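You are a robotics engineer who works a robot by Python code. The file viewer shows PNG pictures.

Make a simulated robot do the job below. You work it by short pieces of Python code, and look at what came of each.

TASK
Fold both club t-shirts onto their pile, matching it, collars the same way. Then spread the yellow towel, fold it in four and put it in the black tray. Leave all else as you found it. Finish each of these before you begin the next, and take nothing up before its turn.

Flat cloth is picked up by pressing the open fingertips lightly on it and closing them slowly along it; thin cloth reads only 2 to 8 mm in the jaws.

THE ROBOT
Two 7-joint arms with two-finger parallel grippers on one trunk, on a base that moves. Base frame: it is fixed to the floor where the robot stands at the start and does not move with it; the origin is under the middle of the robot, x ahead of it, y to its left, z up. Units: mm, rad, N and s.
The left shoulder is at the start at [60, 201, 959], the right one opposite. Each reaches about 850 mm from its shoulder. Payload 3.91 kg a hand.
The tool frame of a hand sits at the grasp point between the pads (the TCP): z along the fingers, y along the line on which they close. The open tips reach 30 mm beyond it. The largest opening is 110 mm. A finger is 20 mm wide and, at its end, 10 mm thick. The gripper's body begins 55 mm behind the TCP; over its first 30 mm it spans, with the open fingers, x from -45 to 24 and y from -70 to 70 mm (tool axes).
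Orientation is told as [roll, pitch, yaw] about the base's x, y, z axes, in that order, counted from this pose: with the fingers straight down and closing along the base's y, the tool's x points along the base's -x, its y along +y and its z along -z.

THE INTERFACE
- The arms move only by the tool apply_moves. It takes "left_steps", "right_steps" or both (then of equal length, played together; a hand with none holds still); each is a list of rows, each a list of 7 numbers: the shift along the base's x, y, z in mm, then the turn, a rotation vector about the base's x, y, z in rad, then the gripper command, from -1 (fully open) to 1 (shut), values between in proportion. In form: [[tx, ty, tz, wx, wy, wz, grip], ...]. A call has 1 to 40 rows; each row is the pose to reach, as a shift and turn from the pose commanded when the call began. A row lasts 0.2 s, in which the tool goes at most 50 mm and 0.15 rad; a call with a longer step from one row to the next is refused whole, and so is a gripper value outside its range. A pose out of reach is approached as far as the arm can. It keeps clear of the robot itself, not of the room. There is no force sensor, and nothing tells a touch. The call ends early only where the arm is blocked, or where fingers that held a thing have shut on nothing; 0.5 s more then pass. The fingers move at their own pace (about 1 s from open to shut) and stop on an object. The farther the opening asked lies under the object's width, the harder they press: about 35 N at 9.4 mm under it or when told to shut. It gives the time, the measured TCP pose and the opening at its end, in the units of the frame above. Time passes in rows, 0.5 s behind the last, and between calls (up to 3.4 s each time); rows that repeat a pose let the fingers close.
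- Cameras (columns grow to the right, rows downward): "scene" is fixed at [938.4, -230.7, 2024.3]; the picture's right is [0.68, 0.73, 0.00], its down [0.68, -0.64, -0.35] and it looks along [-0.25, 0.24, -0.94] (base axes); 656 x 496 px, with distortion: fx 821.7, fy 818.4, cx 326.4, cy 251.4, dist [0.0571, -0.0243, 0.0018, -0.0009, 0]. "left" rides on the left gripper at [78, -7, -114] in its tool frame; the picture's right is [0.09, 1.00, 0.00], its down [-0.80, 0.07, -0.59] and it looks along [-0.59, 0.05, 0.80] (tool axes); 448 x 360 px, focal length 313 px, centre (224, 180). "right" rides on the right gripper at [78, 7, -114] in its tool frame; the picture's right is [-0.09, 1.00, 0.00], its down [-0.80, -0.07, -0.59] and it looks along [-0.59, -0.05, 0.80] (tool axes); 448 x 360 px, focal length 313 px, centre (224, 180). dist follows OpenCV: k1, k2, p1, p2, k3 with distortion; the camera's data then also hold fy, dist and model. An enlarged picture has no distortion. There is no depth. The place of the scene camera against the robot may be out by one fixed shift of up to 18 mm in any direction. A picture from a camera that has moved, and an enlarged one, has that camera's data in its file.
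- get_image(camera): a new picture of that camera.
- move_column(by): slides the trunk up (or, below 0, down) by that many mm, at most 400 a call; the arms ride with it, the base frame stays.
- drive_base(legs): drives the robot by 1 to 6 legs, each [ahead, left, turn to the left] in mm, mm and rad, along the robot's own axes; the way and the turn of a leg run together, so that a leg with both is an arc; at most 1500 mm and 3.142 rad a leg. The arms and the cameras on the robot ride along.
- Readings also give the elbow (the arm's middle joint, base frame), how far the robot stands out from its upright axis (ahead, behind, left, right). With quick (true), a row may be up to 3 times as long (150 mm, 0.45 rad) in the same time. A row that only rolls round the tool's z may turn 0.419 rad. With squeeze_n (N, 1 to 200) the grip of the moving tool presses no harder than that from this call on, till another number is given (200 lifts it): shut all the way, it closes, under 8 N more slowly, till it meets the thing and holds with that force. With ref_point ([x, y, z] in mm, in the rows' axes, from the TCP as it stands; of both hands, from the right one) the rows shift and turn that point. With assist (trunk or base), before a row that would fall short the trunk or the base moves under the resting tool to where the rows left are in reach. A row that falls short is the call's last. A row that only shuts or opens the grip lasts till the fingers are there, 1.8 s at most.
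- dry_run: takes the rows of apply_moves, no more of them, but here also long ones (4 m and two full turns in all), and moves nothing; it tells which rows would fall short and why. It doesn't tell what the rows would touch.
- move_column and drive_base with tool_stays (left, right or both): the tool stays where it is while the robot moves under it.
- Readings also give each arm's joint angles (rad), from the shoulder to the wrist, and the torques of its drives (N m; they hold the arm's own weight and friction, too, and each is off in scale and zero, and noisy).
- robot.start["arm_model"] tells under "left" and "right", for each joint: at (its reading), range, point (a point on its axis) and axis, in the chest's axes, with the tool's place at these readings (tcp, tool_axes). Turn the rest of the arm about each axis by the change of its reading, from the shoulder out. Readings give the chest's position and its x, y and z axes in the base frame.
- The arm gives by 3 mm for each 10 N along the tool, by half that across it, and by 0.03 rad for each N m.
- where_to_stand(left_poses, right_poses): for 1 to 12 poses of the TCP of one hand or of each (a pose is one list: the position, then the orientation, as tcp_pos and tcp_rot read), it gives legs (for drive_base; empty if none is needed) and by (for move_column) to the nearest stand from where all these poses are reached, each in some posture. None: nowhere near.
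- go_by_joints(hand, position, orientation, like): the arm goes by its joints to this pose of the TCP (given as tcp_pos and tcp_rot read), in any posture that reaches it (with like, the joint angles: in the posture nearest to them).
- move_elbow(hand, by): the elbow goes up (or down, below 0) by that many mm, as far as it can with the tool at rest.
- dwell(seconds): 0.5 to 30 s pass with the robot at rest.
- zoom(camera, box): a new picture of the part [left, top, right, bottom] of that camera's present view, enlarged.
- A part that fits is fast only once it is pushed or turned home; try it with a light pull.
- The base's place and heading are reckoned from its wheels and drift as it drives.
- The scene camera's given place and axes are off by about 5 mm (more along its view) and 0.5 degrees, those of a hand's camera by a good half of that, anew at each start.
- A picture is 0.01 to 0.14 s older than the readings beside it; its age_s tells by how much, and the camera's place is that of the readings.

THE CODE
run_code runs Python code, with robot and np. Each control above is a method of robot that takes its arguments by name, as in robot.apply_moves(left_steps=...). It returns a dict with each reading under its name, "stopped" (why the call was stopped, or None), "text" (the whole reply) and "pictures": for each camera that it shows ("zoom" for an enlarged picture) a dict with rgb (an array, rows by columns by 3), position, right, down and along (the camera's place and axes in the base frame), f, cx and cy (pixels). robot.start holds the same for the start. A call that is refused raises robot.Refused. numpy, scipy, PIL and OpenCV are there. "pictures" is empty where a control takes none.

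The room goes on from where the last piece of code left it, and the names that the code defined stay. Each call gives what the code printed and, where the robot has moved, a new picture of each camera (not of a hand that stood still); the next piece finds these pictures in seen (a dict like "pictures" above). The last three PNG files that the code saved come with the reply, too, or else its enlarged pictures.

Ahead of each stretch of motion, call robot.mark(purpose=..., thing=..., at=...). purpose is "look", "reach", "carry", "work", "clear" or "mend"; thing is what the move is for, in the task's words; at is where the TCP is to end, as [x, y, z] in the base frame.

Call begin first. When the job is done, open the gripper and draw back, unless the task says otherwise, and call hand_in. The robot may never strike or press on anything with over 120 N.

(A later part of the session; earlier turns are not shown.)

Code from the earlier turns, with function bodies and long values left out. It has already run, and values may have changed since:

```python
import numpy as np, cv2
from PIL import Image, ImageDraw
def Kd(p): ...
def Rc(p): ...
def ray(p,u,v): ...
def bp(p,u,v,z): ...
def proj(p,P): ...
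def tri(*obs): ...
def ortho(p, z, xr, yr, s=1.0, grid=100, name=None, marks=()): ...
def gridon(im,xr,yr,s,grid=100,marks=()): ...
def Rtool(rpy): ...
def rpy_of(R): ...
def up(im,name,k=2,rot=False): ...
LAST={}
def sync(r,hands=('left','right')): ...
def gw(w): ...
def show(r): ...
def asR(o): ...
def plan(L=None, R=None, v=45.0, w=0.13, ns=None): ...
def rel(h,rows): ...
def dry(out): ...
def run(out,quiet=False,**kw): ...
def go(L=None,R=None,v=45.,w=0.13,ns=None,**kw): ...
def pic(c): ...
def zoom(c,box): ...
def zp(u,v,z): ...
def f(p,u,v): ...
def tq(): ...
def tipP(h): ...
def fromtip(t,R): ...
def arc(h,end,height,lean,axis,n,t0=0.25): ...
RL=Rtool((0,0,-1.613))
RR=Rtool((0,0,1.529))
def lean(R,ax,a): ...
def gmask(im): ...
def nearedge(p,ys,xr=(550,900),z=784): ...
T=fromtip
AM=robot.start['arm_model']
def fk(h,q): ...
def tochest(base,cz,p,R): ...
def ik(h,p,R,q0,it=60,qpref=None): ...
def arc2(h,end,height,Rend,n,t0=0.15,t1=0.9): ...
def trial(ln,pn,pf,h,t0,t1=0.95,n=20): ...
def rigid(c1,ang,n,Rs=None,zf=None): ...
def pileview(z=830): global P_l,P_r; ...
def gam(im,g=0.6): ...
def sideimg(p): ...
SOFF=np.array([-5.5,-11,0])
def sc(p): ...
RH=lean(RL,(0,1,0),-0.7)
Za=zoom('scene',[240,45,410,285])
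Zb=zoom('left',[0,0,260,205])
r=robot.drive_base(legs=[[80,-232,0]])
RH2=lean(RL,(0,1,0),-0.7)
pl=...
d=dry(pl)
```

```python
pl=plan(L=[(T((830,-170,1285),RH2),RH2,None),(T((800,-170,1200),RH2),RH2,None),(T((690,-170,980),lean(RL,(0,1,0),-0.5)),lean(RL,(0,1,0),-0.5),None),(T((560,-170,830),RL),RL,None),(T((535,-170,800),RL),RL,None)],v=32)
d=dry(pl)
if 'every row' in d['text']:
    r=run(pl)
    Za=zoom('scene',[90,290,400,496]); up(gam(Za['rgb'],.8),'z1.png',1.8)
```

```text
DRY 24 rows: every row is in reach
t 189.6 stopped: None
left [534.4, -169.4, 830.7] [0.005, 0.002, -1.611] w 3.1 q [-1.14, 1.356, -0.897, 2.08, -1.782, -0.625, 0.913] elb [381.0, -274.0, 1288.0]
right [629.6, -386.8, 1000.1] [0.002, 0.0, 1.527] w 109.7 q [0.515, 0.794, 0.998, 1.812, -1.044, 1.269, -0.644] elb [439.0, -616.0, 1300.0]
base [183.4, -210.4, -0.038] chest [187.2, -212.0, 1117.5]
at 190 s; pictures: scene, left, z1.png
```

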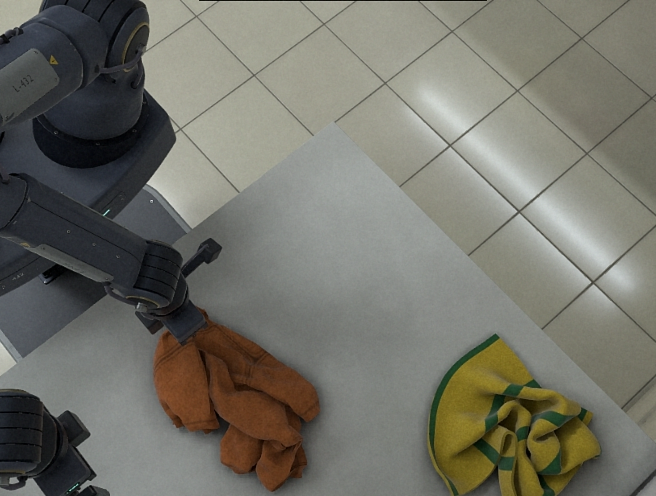

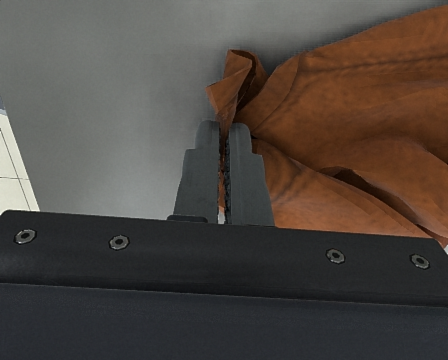

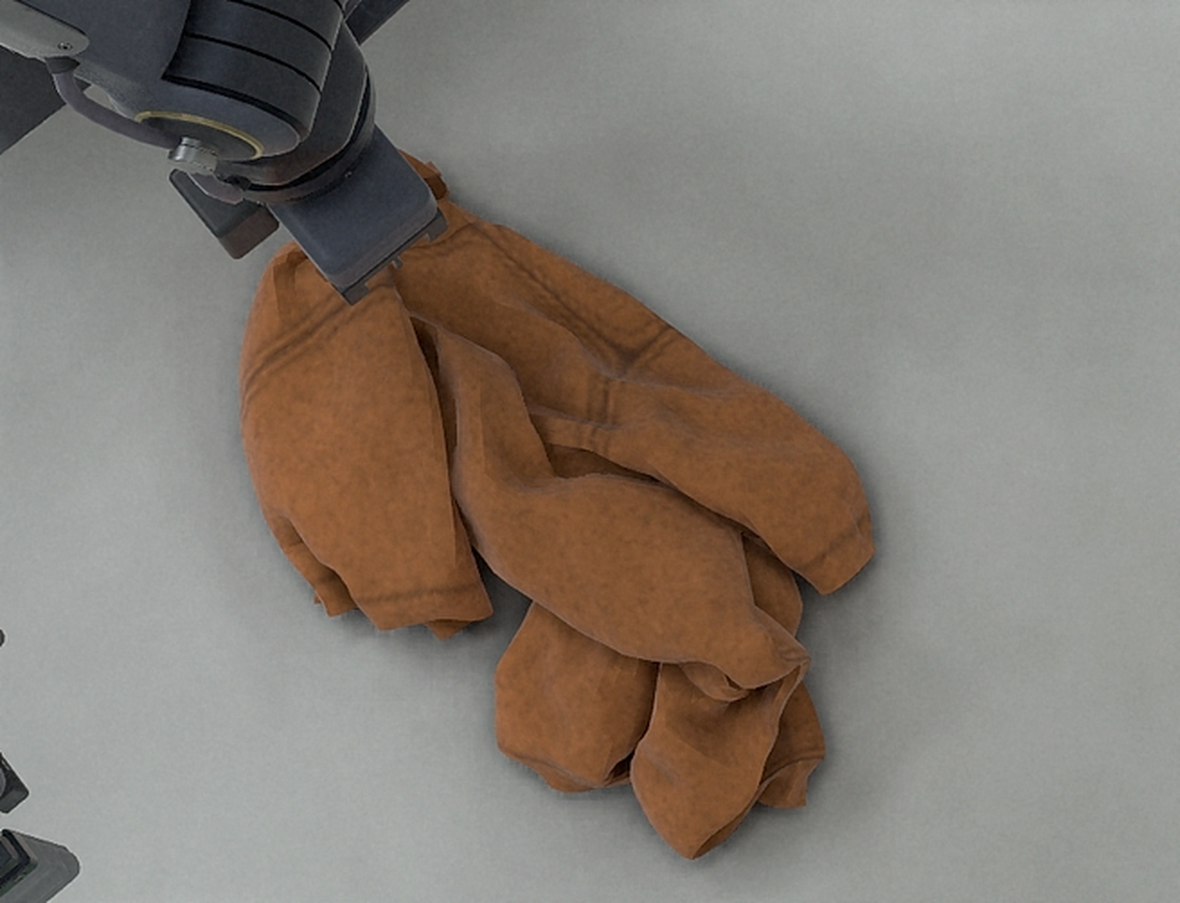

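```python
robot.mark(purpose='reach',thing='orange club t-shirt',at=[640,-120,930])
pl=plan(L=[(T((530,-170,802),RL),RL,gw(30)),(T((530,-165,860),RL),RL,gw(40)),(T((610,-60,930),RL),RL,gw(40))],R=[None,None,(T((590,-300,940),RR),RR,gw(40))],ns=[2,2,0])
d=dry(pl)
if 'every row' in d['text']:
    r=run(pl)
    Za=sc(zoom('scene',[90,290,400,496])); up(gam(Za['rgb'],.8),'z1.png',1.8)
    Y_l=pic('left');Y_r=pic('right')
    xr,yr=(480,760),(-330,-40)
    Image.fromarray(np.hstack([gridon(gam(ortho(p,800,xr,yr,2.2),.8),xr,yr,2.2,20) for p in(Y_l,Za,Y_r)])).save('o.png')
```

```text
DRY 8 rows: every row is in reach
t 191.8 stopped: None
left [609.4, -58.7, 960.3] [0.0, 0.002, -1.611] w 40.0 q [-1.019, 1.101, -1.321, 1.969, -2.231, -0.942, 0.899] elb [403.0, -207.0, 1349.0]
right [590.0, -300.0, 970.4] [0.004, 0.0, 1.525] w 39.8 q [0.293, 0.887, 0.932, 1.916, -1.105, 1.19, -0.332] elb [482.0, -569.0, 1292.0]
base [183.4, -210.5, -0.038] chest [187.2, -211.6, 1117.5]
at 192 s; pictures: scene, right, left, z1.png, o.png
```

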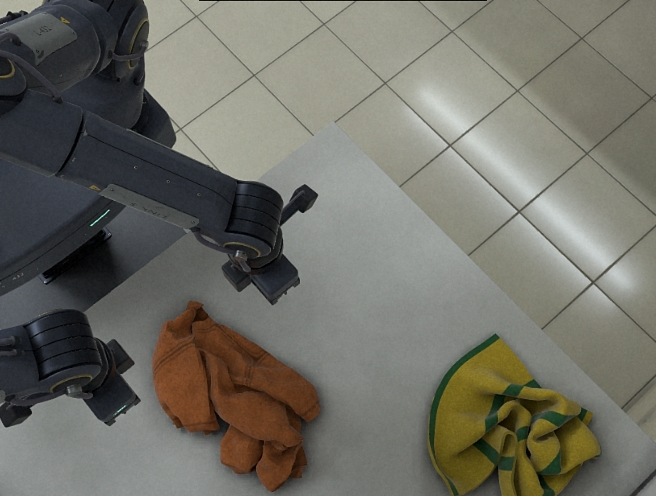

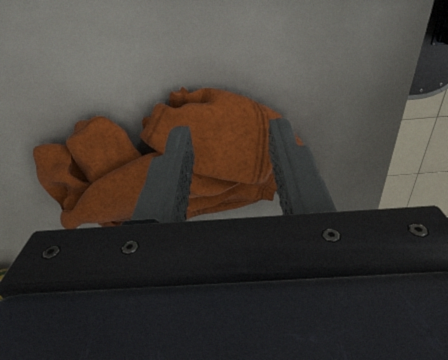

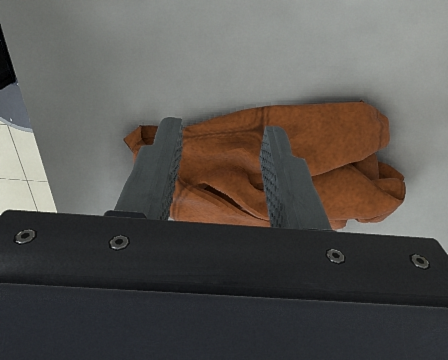

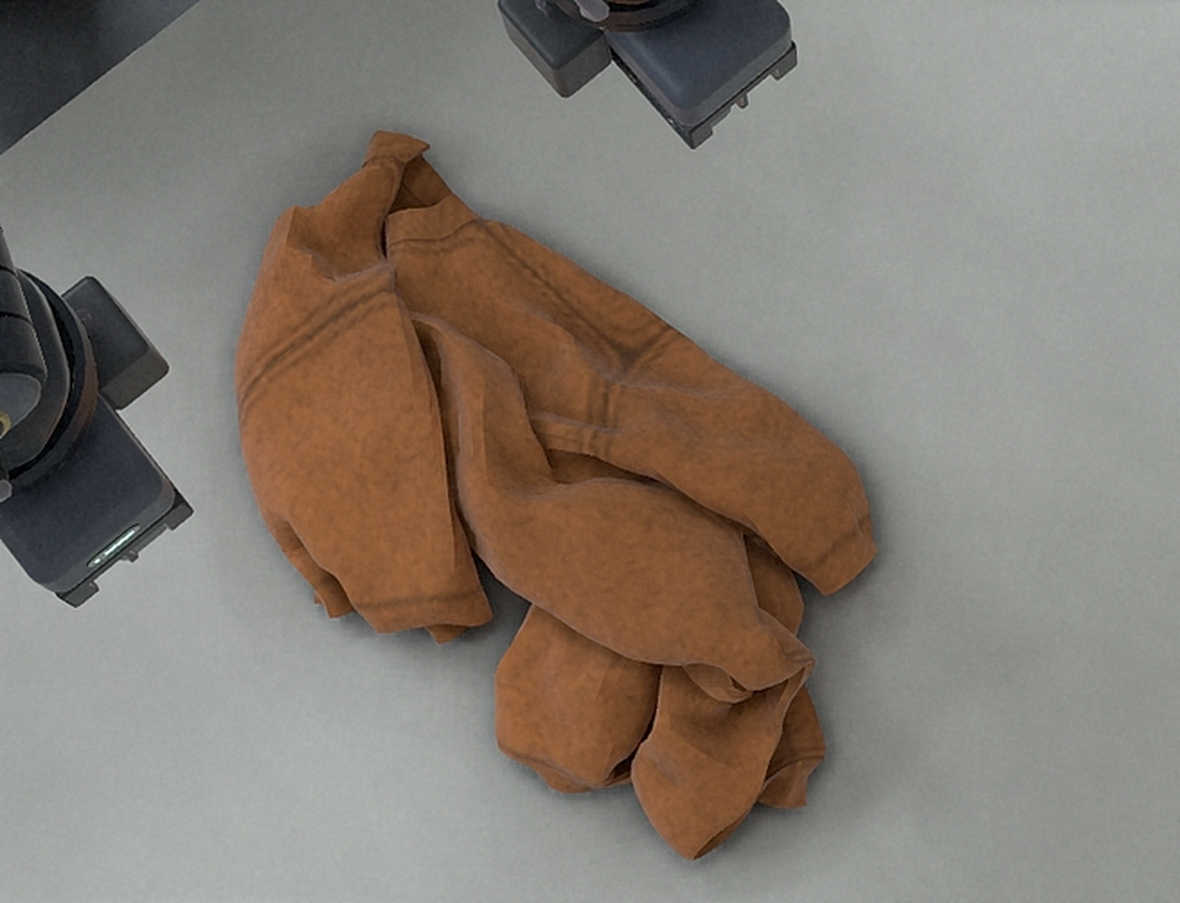

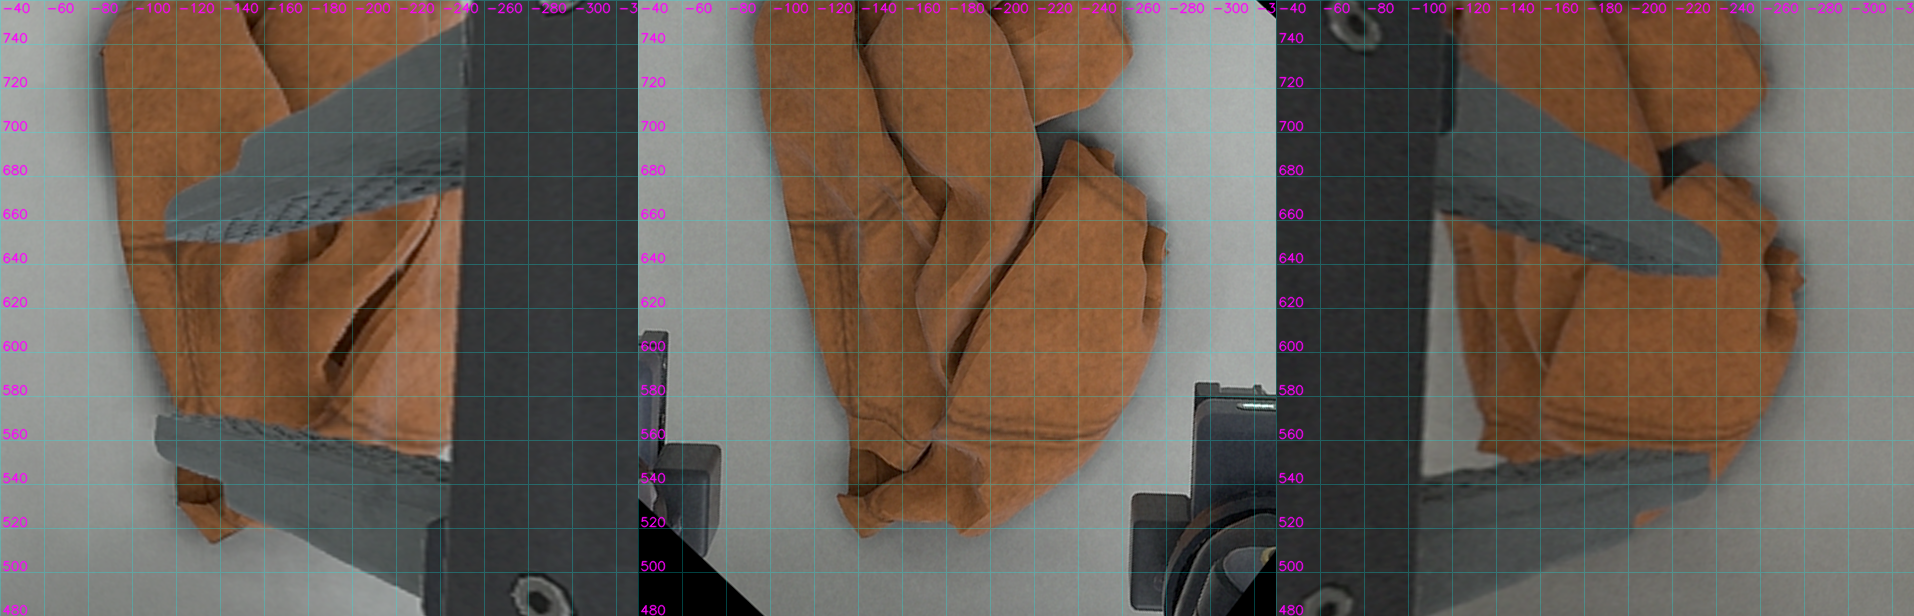

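```python
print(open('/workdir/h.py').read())
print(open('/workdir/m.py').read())
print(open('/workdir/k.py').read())
ps=pic('scene'); pl_=pic('left'); pr_=pic('right')
from PIL import Image
Image.fromarray(ps['rgb']).resize((1312,992),Image.LANCZOS).save('s.png')
up(pl_['rgb'],'l.png',2,True); up(pr_['rgb'],'r.png',2,True)
```

```text
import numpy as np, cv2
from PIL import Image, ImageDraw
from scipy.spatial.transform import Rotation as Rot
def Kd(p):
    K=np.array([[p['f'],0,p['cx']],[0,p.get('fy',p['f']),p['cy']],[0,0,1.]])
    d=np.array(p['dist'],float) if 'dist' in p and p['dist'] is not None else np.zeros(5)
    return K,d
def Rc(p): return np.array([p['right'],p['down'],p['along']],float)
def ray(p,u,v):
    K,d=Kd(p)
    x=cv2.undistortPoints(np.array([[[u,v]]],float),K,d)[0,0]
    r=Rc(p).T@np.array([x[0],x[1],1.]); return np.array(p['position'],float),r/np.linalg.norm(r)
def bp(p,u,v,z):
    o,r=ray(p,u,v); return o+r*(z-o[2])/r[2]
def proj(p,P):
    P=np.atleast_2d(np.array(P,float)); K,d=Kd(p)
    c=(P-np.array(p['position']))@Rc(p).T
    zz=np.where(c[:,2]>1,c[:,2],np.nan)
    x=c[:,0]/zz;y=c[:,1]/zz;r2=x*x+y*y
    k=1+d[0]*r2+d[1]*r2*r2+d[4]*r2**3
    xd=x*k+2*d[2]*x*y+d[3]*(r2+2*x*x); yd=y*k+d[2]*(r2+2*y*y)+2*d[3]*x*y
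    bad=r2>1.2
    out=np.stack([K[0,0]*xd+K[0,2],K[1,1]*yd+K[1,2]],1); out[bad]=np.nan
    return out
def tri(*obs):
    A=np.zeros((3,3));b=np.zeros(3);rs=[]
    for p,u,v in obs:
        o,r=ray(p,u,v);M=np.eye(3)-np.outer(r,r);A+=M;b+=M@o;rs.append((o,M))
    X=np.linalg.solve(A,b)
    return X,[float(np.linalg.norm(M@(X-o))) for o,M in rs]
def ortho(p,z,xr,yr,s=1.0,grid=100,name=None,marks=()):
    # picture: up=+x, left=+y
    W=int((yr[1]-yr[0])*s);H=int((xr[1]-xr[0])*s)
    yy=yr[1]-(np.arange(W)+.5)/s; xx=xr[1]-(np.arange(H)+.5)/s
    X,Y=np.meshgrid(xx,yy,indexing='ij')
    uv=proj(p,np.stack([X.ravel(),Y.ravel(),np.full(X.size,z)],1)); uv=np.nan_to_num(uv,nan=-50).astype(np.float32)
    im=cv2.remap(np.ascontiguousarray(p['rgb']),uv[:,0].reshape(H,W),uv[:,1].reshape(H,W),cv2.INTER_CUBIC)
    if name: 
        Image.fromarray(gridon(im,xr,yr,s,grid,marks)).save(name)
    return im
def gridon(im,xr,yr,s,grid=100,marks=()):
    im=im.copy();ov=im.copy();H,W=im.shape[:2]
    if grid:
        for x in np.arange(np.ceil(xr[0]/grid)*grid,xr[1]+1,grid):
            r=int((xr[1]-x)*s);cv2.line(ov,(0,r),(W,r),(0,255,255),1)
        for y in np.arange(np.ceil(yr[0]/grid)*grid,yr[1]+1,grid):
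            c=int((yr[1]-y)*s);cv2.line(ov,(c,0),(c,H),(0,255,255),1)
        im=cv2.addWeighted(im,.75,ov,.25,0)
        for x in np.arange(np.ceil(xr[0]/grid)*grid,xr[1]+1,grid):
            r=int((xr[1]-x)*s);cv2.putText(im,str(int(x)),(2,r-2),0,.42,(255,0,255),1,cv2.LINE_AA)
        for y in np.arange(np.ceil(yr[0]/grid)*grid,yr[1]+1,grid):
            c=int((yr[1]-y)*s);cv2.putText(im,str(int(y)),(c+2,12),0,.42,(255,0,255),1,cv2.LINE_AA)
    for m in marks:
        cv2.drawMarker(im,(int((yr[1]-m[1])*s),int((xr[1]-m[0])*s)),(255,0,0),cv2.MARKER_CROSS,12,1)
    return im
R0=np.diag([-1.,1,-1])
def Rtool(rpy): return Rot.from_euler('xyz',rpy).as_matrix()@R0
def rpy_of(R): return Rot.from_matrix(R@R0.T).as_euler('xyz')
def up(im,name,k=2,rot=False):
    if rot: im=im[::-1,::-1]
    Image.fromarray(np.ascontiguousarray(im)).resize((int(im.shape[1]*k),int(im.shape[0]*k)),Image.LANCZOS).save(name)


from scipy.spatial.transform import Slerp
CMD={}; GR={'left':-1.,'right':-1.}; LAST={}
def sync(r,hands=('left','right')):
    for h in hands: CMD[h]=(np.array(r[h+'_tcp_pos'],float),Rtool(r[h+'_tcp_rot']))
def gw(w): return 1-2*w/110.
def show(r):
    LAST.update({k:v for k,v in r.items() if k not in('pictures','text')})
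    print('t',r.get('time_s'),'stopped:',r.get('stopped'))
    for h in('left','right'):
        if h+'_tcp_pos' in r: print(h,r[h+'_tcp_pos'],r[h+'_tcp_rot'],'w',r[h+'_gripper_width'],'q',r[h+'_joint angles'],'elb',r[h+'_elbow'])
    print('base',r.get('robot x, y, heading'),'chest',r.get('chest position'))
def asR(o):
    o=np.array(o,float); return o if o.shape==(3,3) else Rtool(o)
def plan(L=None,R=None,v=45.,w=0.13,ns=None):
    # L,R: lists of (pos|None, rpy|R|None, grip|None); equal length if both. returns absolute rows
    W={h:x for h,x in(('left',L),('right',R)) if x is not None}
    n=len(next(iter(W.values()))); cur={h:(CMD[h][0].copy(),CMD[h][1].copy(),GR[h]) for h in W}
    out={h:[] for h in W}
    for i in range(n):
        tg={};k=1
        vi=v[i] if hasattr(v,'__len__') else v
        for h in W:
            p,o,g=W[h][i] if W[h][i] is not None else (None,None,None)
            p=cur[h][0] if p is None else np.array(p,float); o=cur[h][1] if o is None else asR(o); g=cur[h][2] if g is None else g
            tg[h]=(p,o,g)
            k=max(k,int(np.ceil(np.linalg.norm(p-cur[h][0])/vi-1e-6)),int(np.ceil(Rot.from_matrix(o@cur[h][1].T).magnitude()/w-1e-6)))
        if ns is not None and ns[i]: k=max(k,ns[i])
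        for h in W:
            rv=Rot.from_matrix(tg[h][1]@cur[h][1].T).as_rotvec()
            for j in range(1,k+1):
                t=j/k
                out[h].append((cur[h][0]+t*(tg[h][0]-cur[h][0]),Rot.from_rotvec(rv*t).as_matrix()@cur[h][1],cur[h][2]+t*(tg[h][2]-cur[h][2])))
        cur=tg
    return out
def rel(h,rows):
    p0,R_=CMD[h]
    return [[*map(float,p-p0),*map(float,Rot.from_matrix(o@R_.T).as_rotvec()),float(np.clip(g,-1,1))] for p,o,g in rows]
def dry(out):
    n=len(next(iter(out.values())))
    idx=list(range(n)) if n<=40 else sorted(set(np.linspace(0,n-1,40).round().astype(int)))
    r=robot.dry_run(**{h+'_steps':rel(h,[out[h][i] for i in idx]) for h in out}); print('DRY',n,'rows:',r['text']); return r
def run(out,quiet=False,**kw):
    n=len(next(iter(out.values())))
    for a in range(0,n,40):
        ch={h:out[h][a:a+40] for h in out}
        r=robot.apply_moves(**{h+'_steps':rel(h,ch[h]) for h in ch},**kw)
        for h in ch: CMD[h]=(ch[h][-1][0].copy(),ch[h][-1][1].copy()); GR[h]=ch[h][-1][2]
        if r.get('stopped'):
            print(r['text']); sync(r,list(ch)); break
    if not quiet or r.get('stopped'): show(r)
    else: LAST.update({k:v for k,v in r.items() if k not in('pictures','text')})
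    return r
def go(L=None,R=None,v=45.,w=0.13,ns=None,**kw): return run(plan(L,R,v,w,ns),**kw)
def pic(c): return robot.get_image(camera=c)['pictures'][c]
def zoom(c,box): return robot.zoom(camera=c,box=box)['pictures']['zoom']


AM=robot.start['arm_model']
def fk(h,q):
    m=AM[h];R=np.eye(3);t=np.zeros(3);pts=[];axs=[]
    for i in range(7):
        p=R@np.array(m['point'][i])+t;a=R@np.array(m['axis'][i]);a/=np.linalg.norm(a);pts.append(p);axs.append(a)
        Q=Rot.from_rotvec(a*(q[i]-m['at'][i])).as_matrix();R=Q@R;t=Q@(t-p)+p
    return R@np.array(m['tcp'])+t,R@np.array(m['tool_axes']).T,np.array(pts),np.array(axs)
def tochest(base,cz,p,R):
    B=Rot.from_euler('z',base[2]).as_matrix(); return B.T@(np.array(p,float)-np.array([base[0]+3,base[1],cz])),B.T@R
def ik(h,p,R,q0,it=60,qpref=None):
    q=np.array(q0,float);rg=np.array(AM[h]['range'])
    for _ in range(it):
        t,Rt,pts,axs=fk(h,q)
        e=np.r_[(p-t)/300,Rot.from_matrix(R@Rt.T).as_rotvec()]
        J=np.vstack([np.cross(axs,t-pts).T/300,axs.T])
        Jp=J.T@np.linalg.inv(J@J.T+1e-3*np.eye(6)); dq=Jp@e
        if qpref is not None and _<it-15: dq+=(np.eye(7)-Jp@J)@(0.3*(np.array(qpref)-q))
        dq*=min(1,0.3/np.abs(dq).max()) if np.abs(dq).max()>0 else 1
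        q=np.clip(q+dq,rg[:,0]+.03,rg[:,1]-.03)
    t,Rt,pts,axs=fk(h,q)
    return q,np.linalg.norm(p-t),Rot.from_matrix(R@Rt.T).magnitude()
at 192 s; pictures: s.png, l.png, r.png
```

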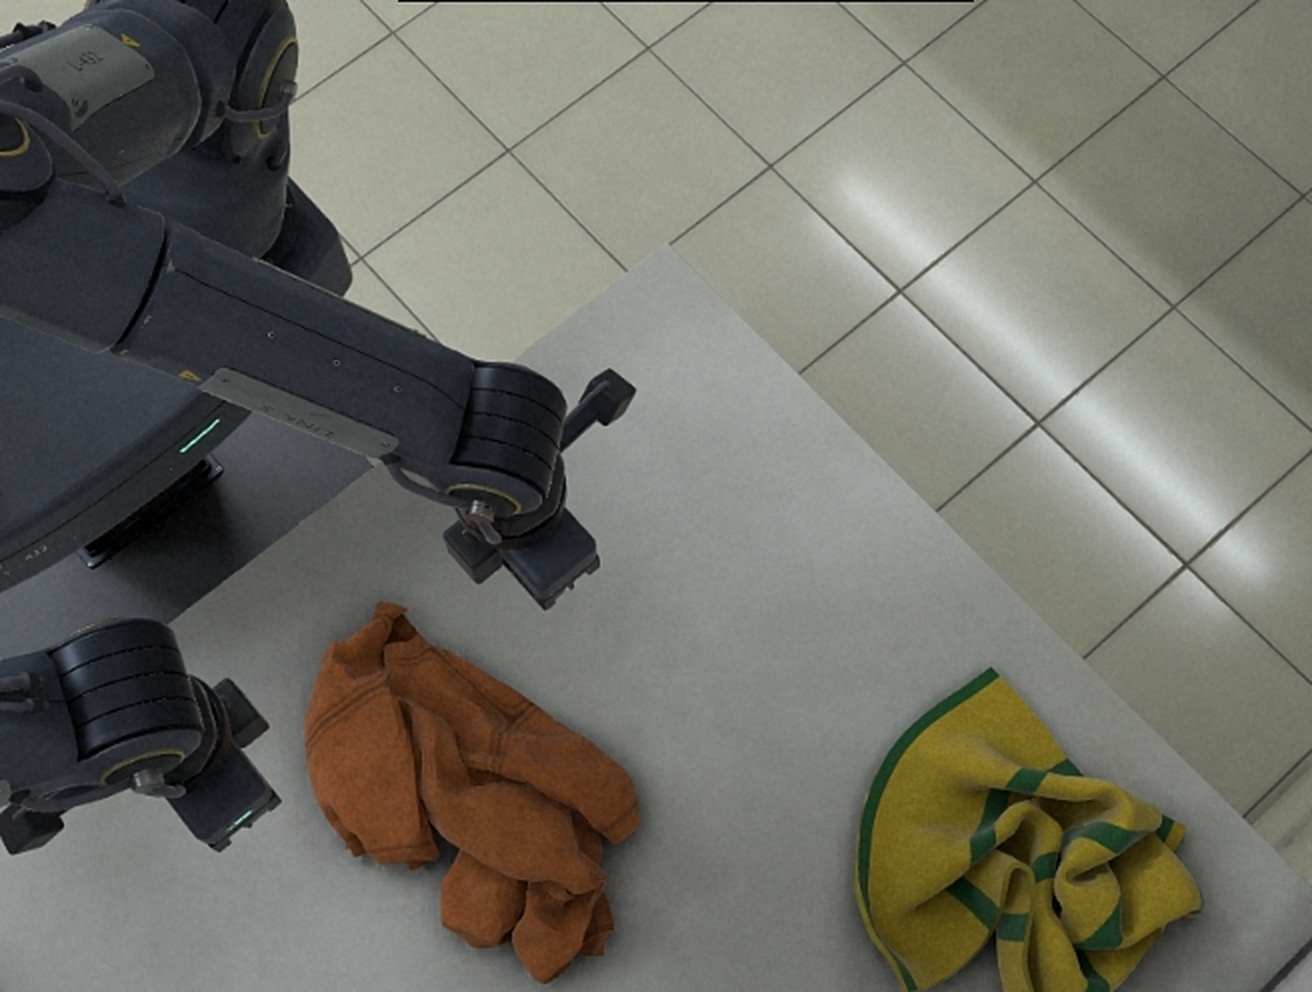

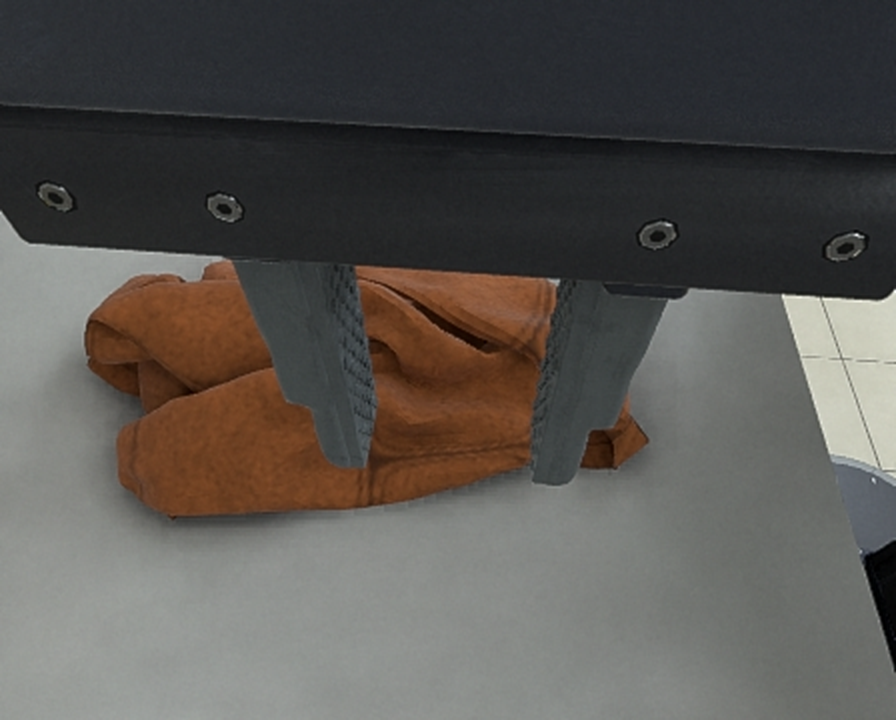

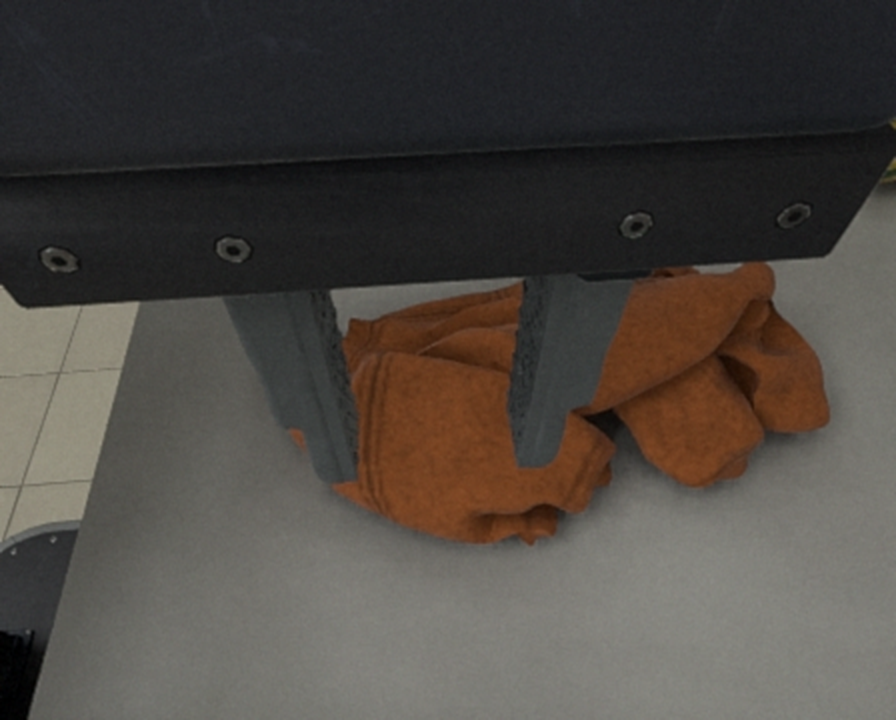

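```python
z1=zoom('scene',[145,290,255,400]); z2=zoom('scene',[140,290,340,496])
print(z1['rgb'].shape,z2['rgb'].shape)
up(gam(z1['rgb'],0.7),'a.png',2); up(gam(z2['rgb'],0.7),'b.png',2)
z3=zoom('right',[190,80,320,210]); up(gam(z3['rgb'],0.8),'c.png',2,True)
```

```text
(502, 656, 3) (502, 656, 3)
at 192 s; pictures: a.png, b.png, c.png
```

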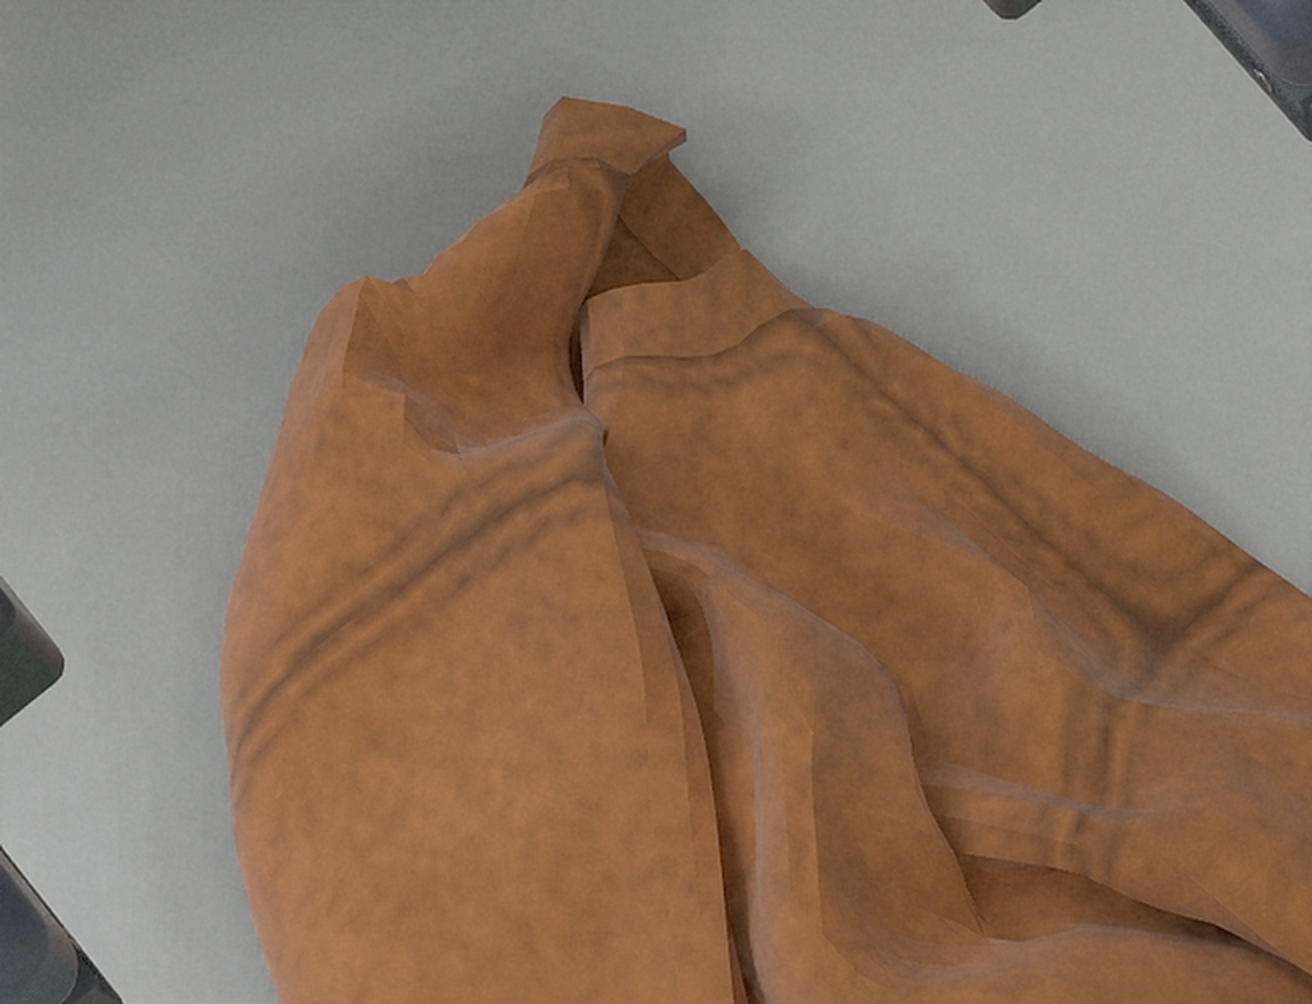

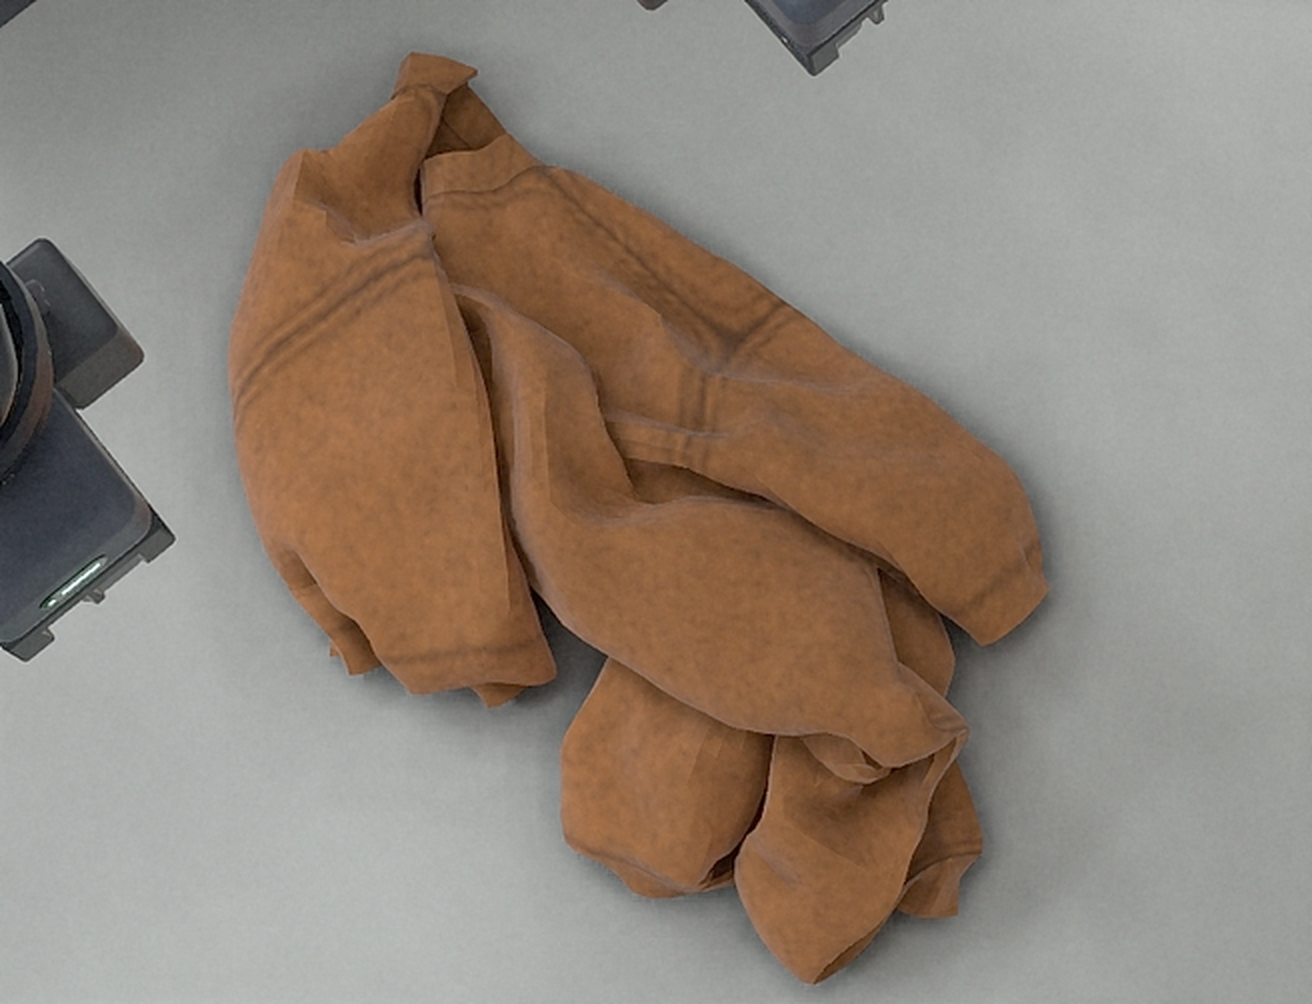

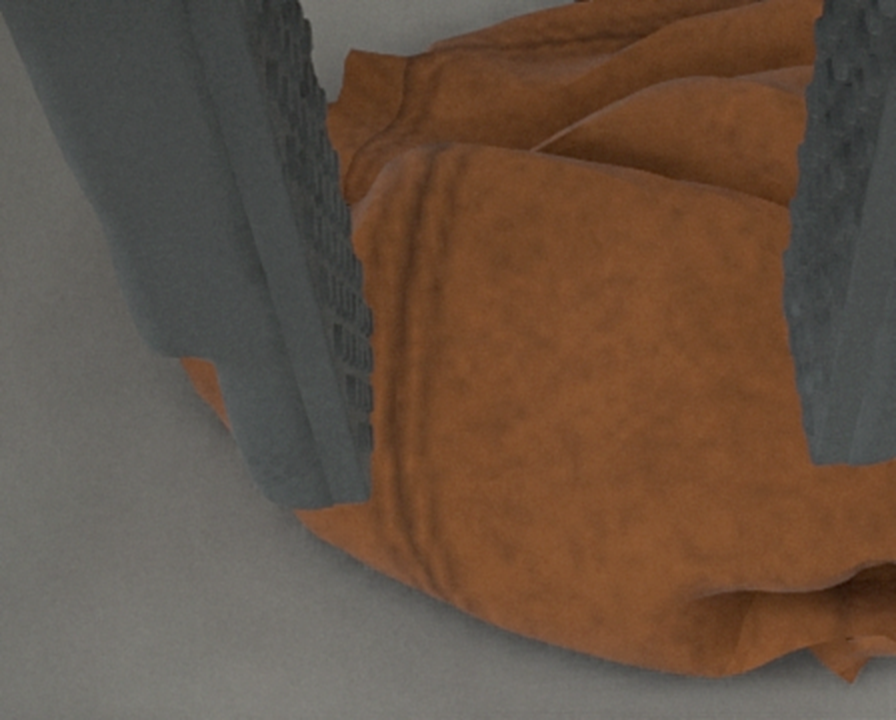

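```python
z4=zoom('left',[130,110,290,240]); up(gam(z4['rgb'],0.8),'a.png',2,True)
z5=zoom('right',[130,80,330,240]); up(gam(z5['rgb'],0.8),'c.png',2,True)
def g(p,u,v): return (sc(p),u/2,v/2)
print(tri(g(z1,598,478),f(z3,437,150)))
print(tri(g(z1,232,745),f(z3,440,597)))
print(tri(g(z1,745,250),f(z3,350,50)))
print(SOFF)
ortho(sc(z2),805,(480,860),(-320,-60),3,20,'o.png');
```

```text
(array([ 575.20697995, -180.16728841,  824.36367253]), [3.3593162251401423, 3.3593162251402617])
(array([ 564.00002083, -253.82290507,  795.03322119]), [0.8062683116268096, 0.8062683116268397])
(array([ 557.36402686, -136.35776491,  805.76564921]), [2.2801063588387698, 2.2801063588387454])
[ -5.5 -11.    0. ]
at 192 s; pictures: a.png, c.png, o.png
```

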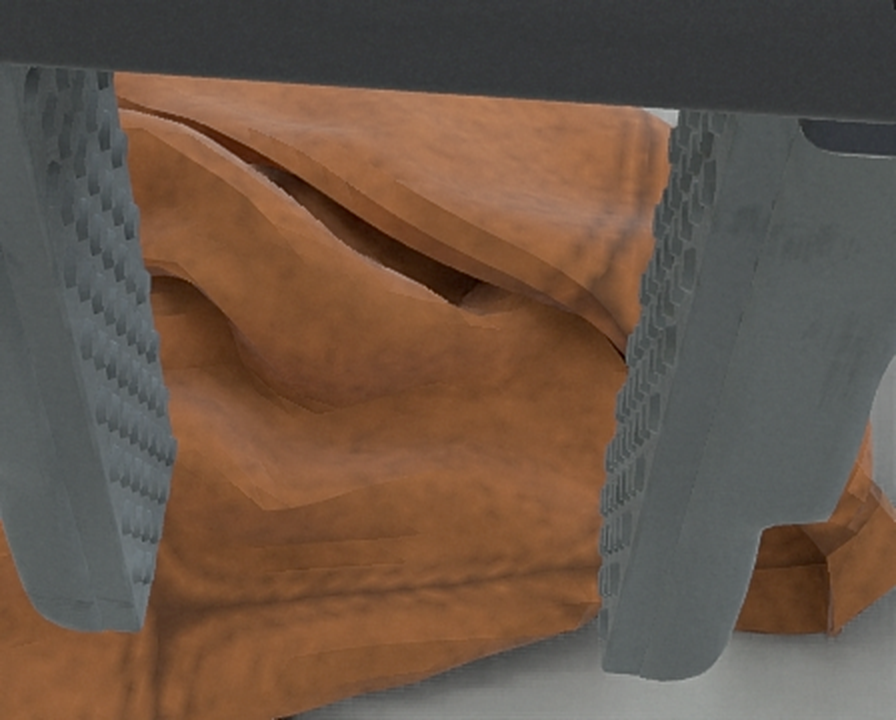

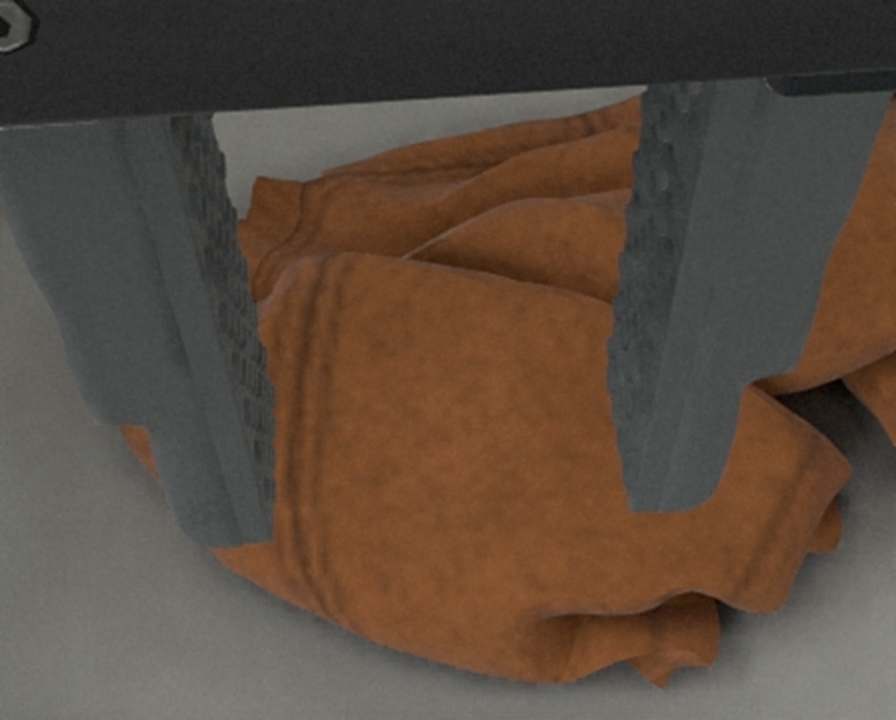

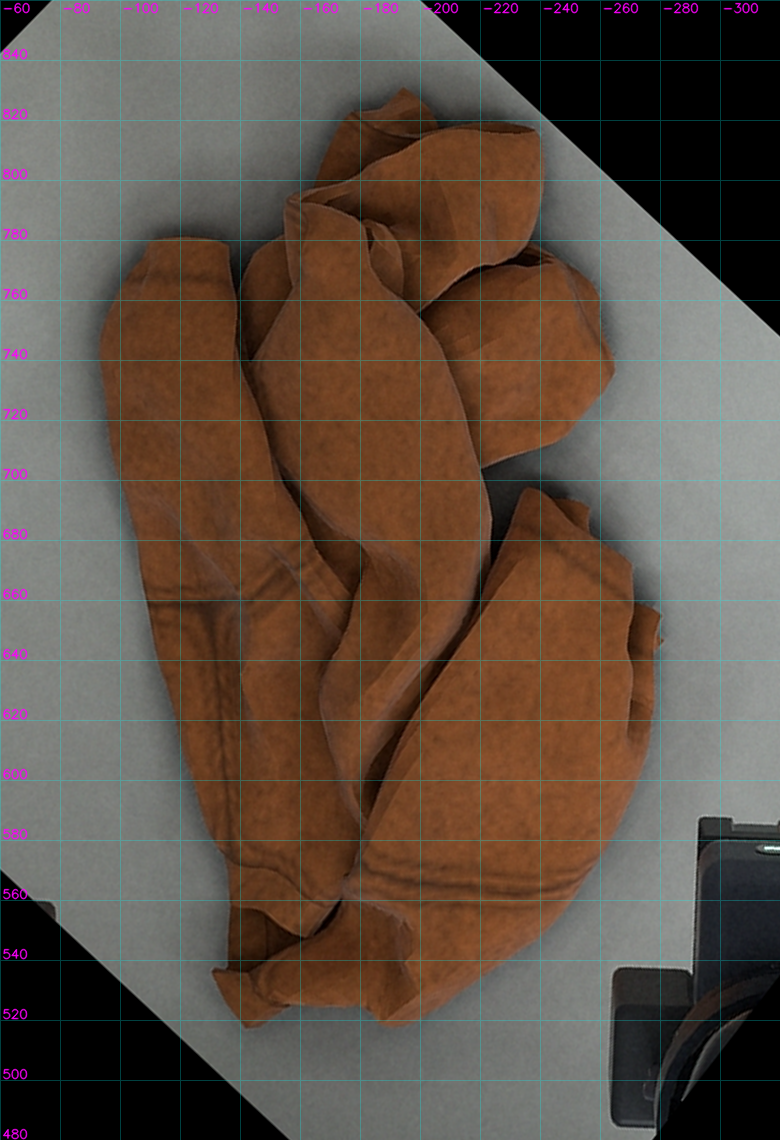

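```python
def cc(pa,pts,pb,poly,zr=(780,850)):
    # match points of picture a with a polyline of picture b; args are tuples (p,u,v)
    P=np.array([q[1:] for q in poly]); D=np.vstack([np.linspace(P[i],P[i+1],40) for i in range(len(P)-1)])
    for q in pts:
        zs=np.arange(*zr,0.5); X=np.array([bp(*q,z) for z in zs]); uv=proj(poly[0][0],X)
        d=np.linalg.norm(uv[:,None]-D[None],axis=2).min(1); i=np.nanargmin(d); print(X[i].round(1),round(d[i],1))
# left-right
print('junction B',tri(f(z4,165,615),f(z5,590,122)),tri(f(z4,165,615),g(z1,1160,640)))
print('armhole A left/right',tri(f(z4,622,225),f(z5,328,262)), tri(f(z4,622,225),g(z1,590,480)))
print('ridge start',tri(f(z4,465,305),g(z1,660,560)))
print('collar seam',tri(f(z5,305,183),g(z1,815,315)))
print('collar corner',tri(f(z5,257,178),g(z1,745,250)),tri(f(z4,830,562),g(z1,685,135)))
print('fold edge: left vs scene')
cc(None,[f(z4,600,320),f(z4,550,282),f(z4,470,250),f(z4,400,210)],None,[g(z1,603,440),g(z1,606,480),g(z1,620,560),g(z1,640,660),g(z1,648,725)])
print('ridge of body')
cc(None,[f(z5,420,253),f(z5,470,218),f(z5,520,199)],None,[g(z1,645,535),g(z1,720,552),g(z1,800,605),g(z1,880,670)])
```

```text
junction B (array([ 647.59715967, -120.41425136,  797.18860992]), [0.8957718137480297, 0.8957718137481612]) (array([ 651.53597182, -128.18630482,  781.2532251 ]), [0.6860591598822289, 0.686059159882008])
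armhole A left/right (array([ 571.0098033 , -185.12949593,  831.73278784]), [1.4995581333326469, 1.4995581333326171]) (array([ 574.55844224, -183.56965347,  831.21214758]), [5.187089957789012, 5.187089957789062])
ridge start (array([ 594.90012838, -181.51561116,  812.2384483 ]), [2.305376634705352, 2.3053766347054436])
collar seam (array([ 570.3948001 , -133.87838417,  797.39384632]), [3.521490401516757, 3.5214904015168274])
collar corner (array([ 557.26660451, -136.32796853,  805.14757812]), [2.189781976173046, 2.1897819761729913]) (array([ 534.71216268, -131.44370357,  805.55437771]), [2.3951866689990995, 2.39518666899897])
fold edge: left vs scene
[ 571.9 -176.7  814. ] 0.4
[ 581.4 -182.2  818. ] 0.5
[ 596.4 -191.2  815.5] 0.4
[ 610.1 -198.9  817.5] 0.5
ridge of body
[ 593.7 -180.1  824.5] 0.6
[ 606.3 -173.7  827.5] 0.5
[ 618.5 -171.3  829.5] 0.5
at 192 s; pictures: none, as the robot has not moved
```

```python
RA=Rtool((0,0,2.81)); RBs=Rtool((0,0,-2.976))
cA=np.array([np.cos(np.radians(71)),np.sin(np.radians(71)),0])
A0=np.array([567,-185,812.])
pl=plan(L=[((655,10,950),RBs,gw(36)),None],R=[(fromtip(A0+[0,0,70],RA),RA,gw(36)),(fromtip(A0+[0,0,35],RA),RA,None)])
dry(pl)
print(LAST['left_joint angles'],LAST['right_joint angles'])
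print(AM['left']['range'])
```

```text
DRY 12 rows: every row is in reach
[-1.019, 1.101, -1.321, 1.969, -2.231, -0.942, 0.899] [0.293, 0.887, 0.932, 1.916, -1.105, 1.19, -0.332]
[[-2.25147, 2.25147], [-1.46608, 2.05949], [-2.56563, 2.56563], [0.03491, 2.6529], [-2.86234, 2.86234], [-2.00713, 2.00713], [-3.00197, 3.00197]]
at 192 s; pictures: scene
```

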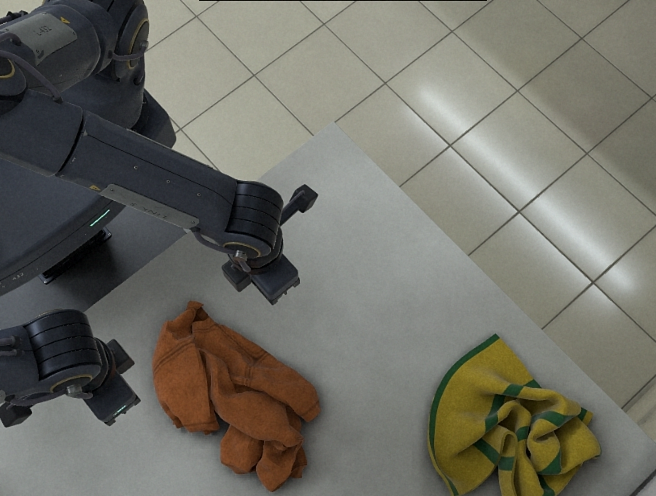

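```python
robot.mark(purpose='reach',thing='orange club t-shirt, shoulders',at=[567,-185,842])
run(pl)
Pl=pic('left');Pr=pic('right');up(gam(Pl['rgb'],.8),'l.png',2,True);up(gam(Pr['rgb'],.8),'r.png',2,True)
a=ortho(Pr,820,(500,660),(-260,-110),5)
Image.fromarray(gridon(gam(a,.8),(500,660),(-260,-110),5,20,marks=[A0+18*cA,A0-18*cA])).save('o.png')
```

```text
t 195.1 stopped: None
left [655.2, 11.1, 950.2] [0.002, -0.003, -2.972] w 37.2 q [-0.679, 0.916, -1.089, 1.808, -2.527, -0.824, -0.38] elb [458.0, -108.0, 1369.0]
right [566.7, -183.9, 877.4] [0.002, -0.003, 2.806] w 36.9 q [0.054, 1.302, 0.88, 1.81, -1.407, 1.201, -1.251] elb [560.0, -475.0, 1196.0]
base [183.4, -210.4, -0.038] chest [187.7, -210.7, 1117.7]
at 195 s; pictures: scene, right, left, l.png, r.png, o.png
```

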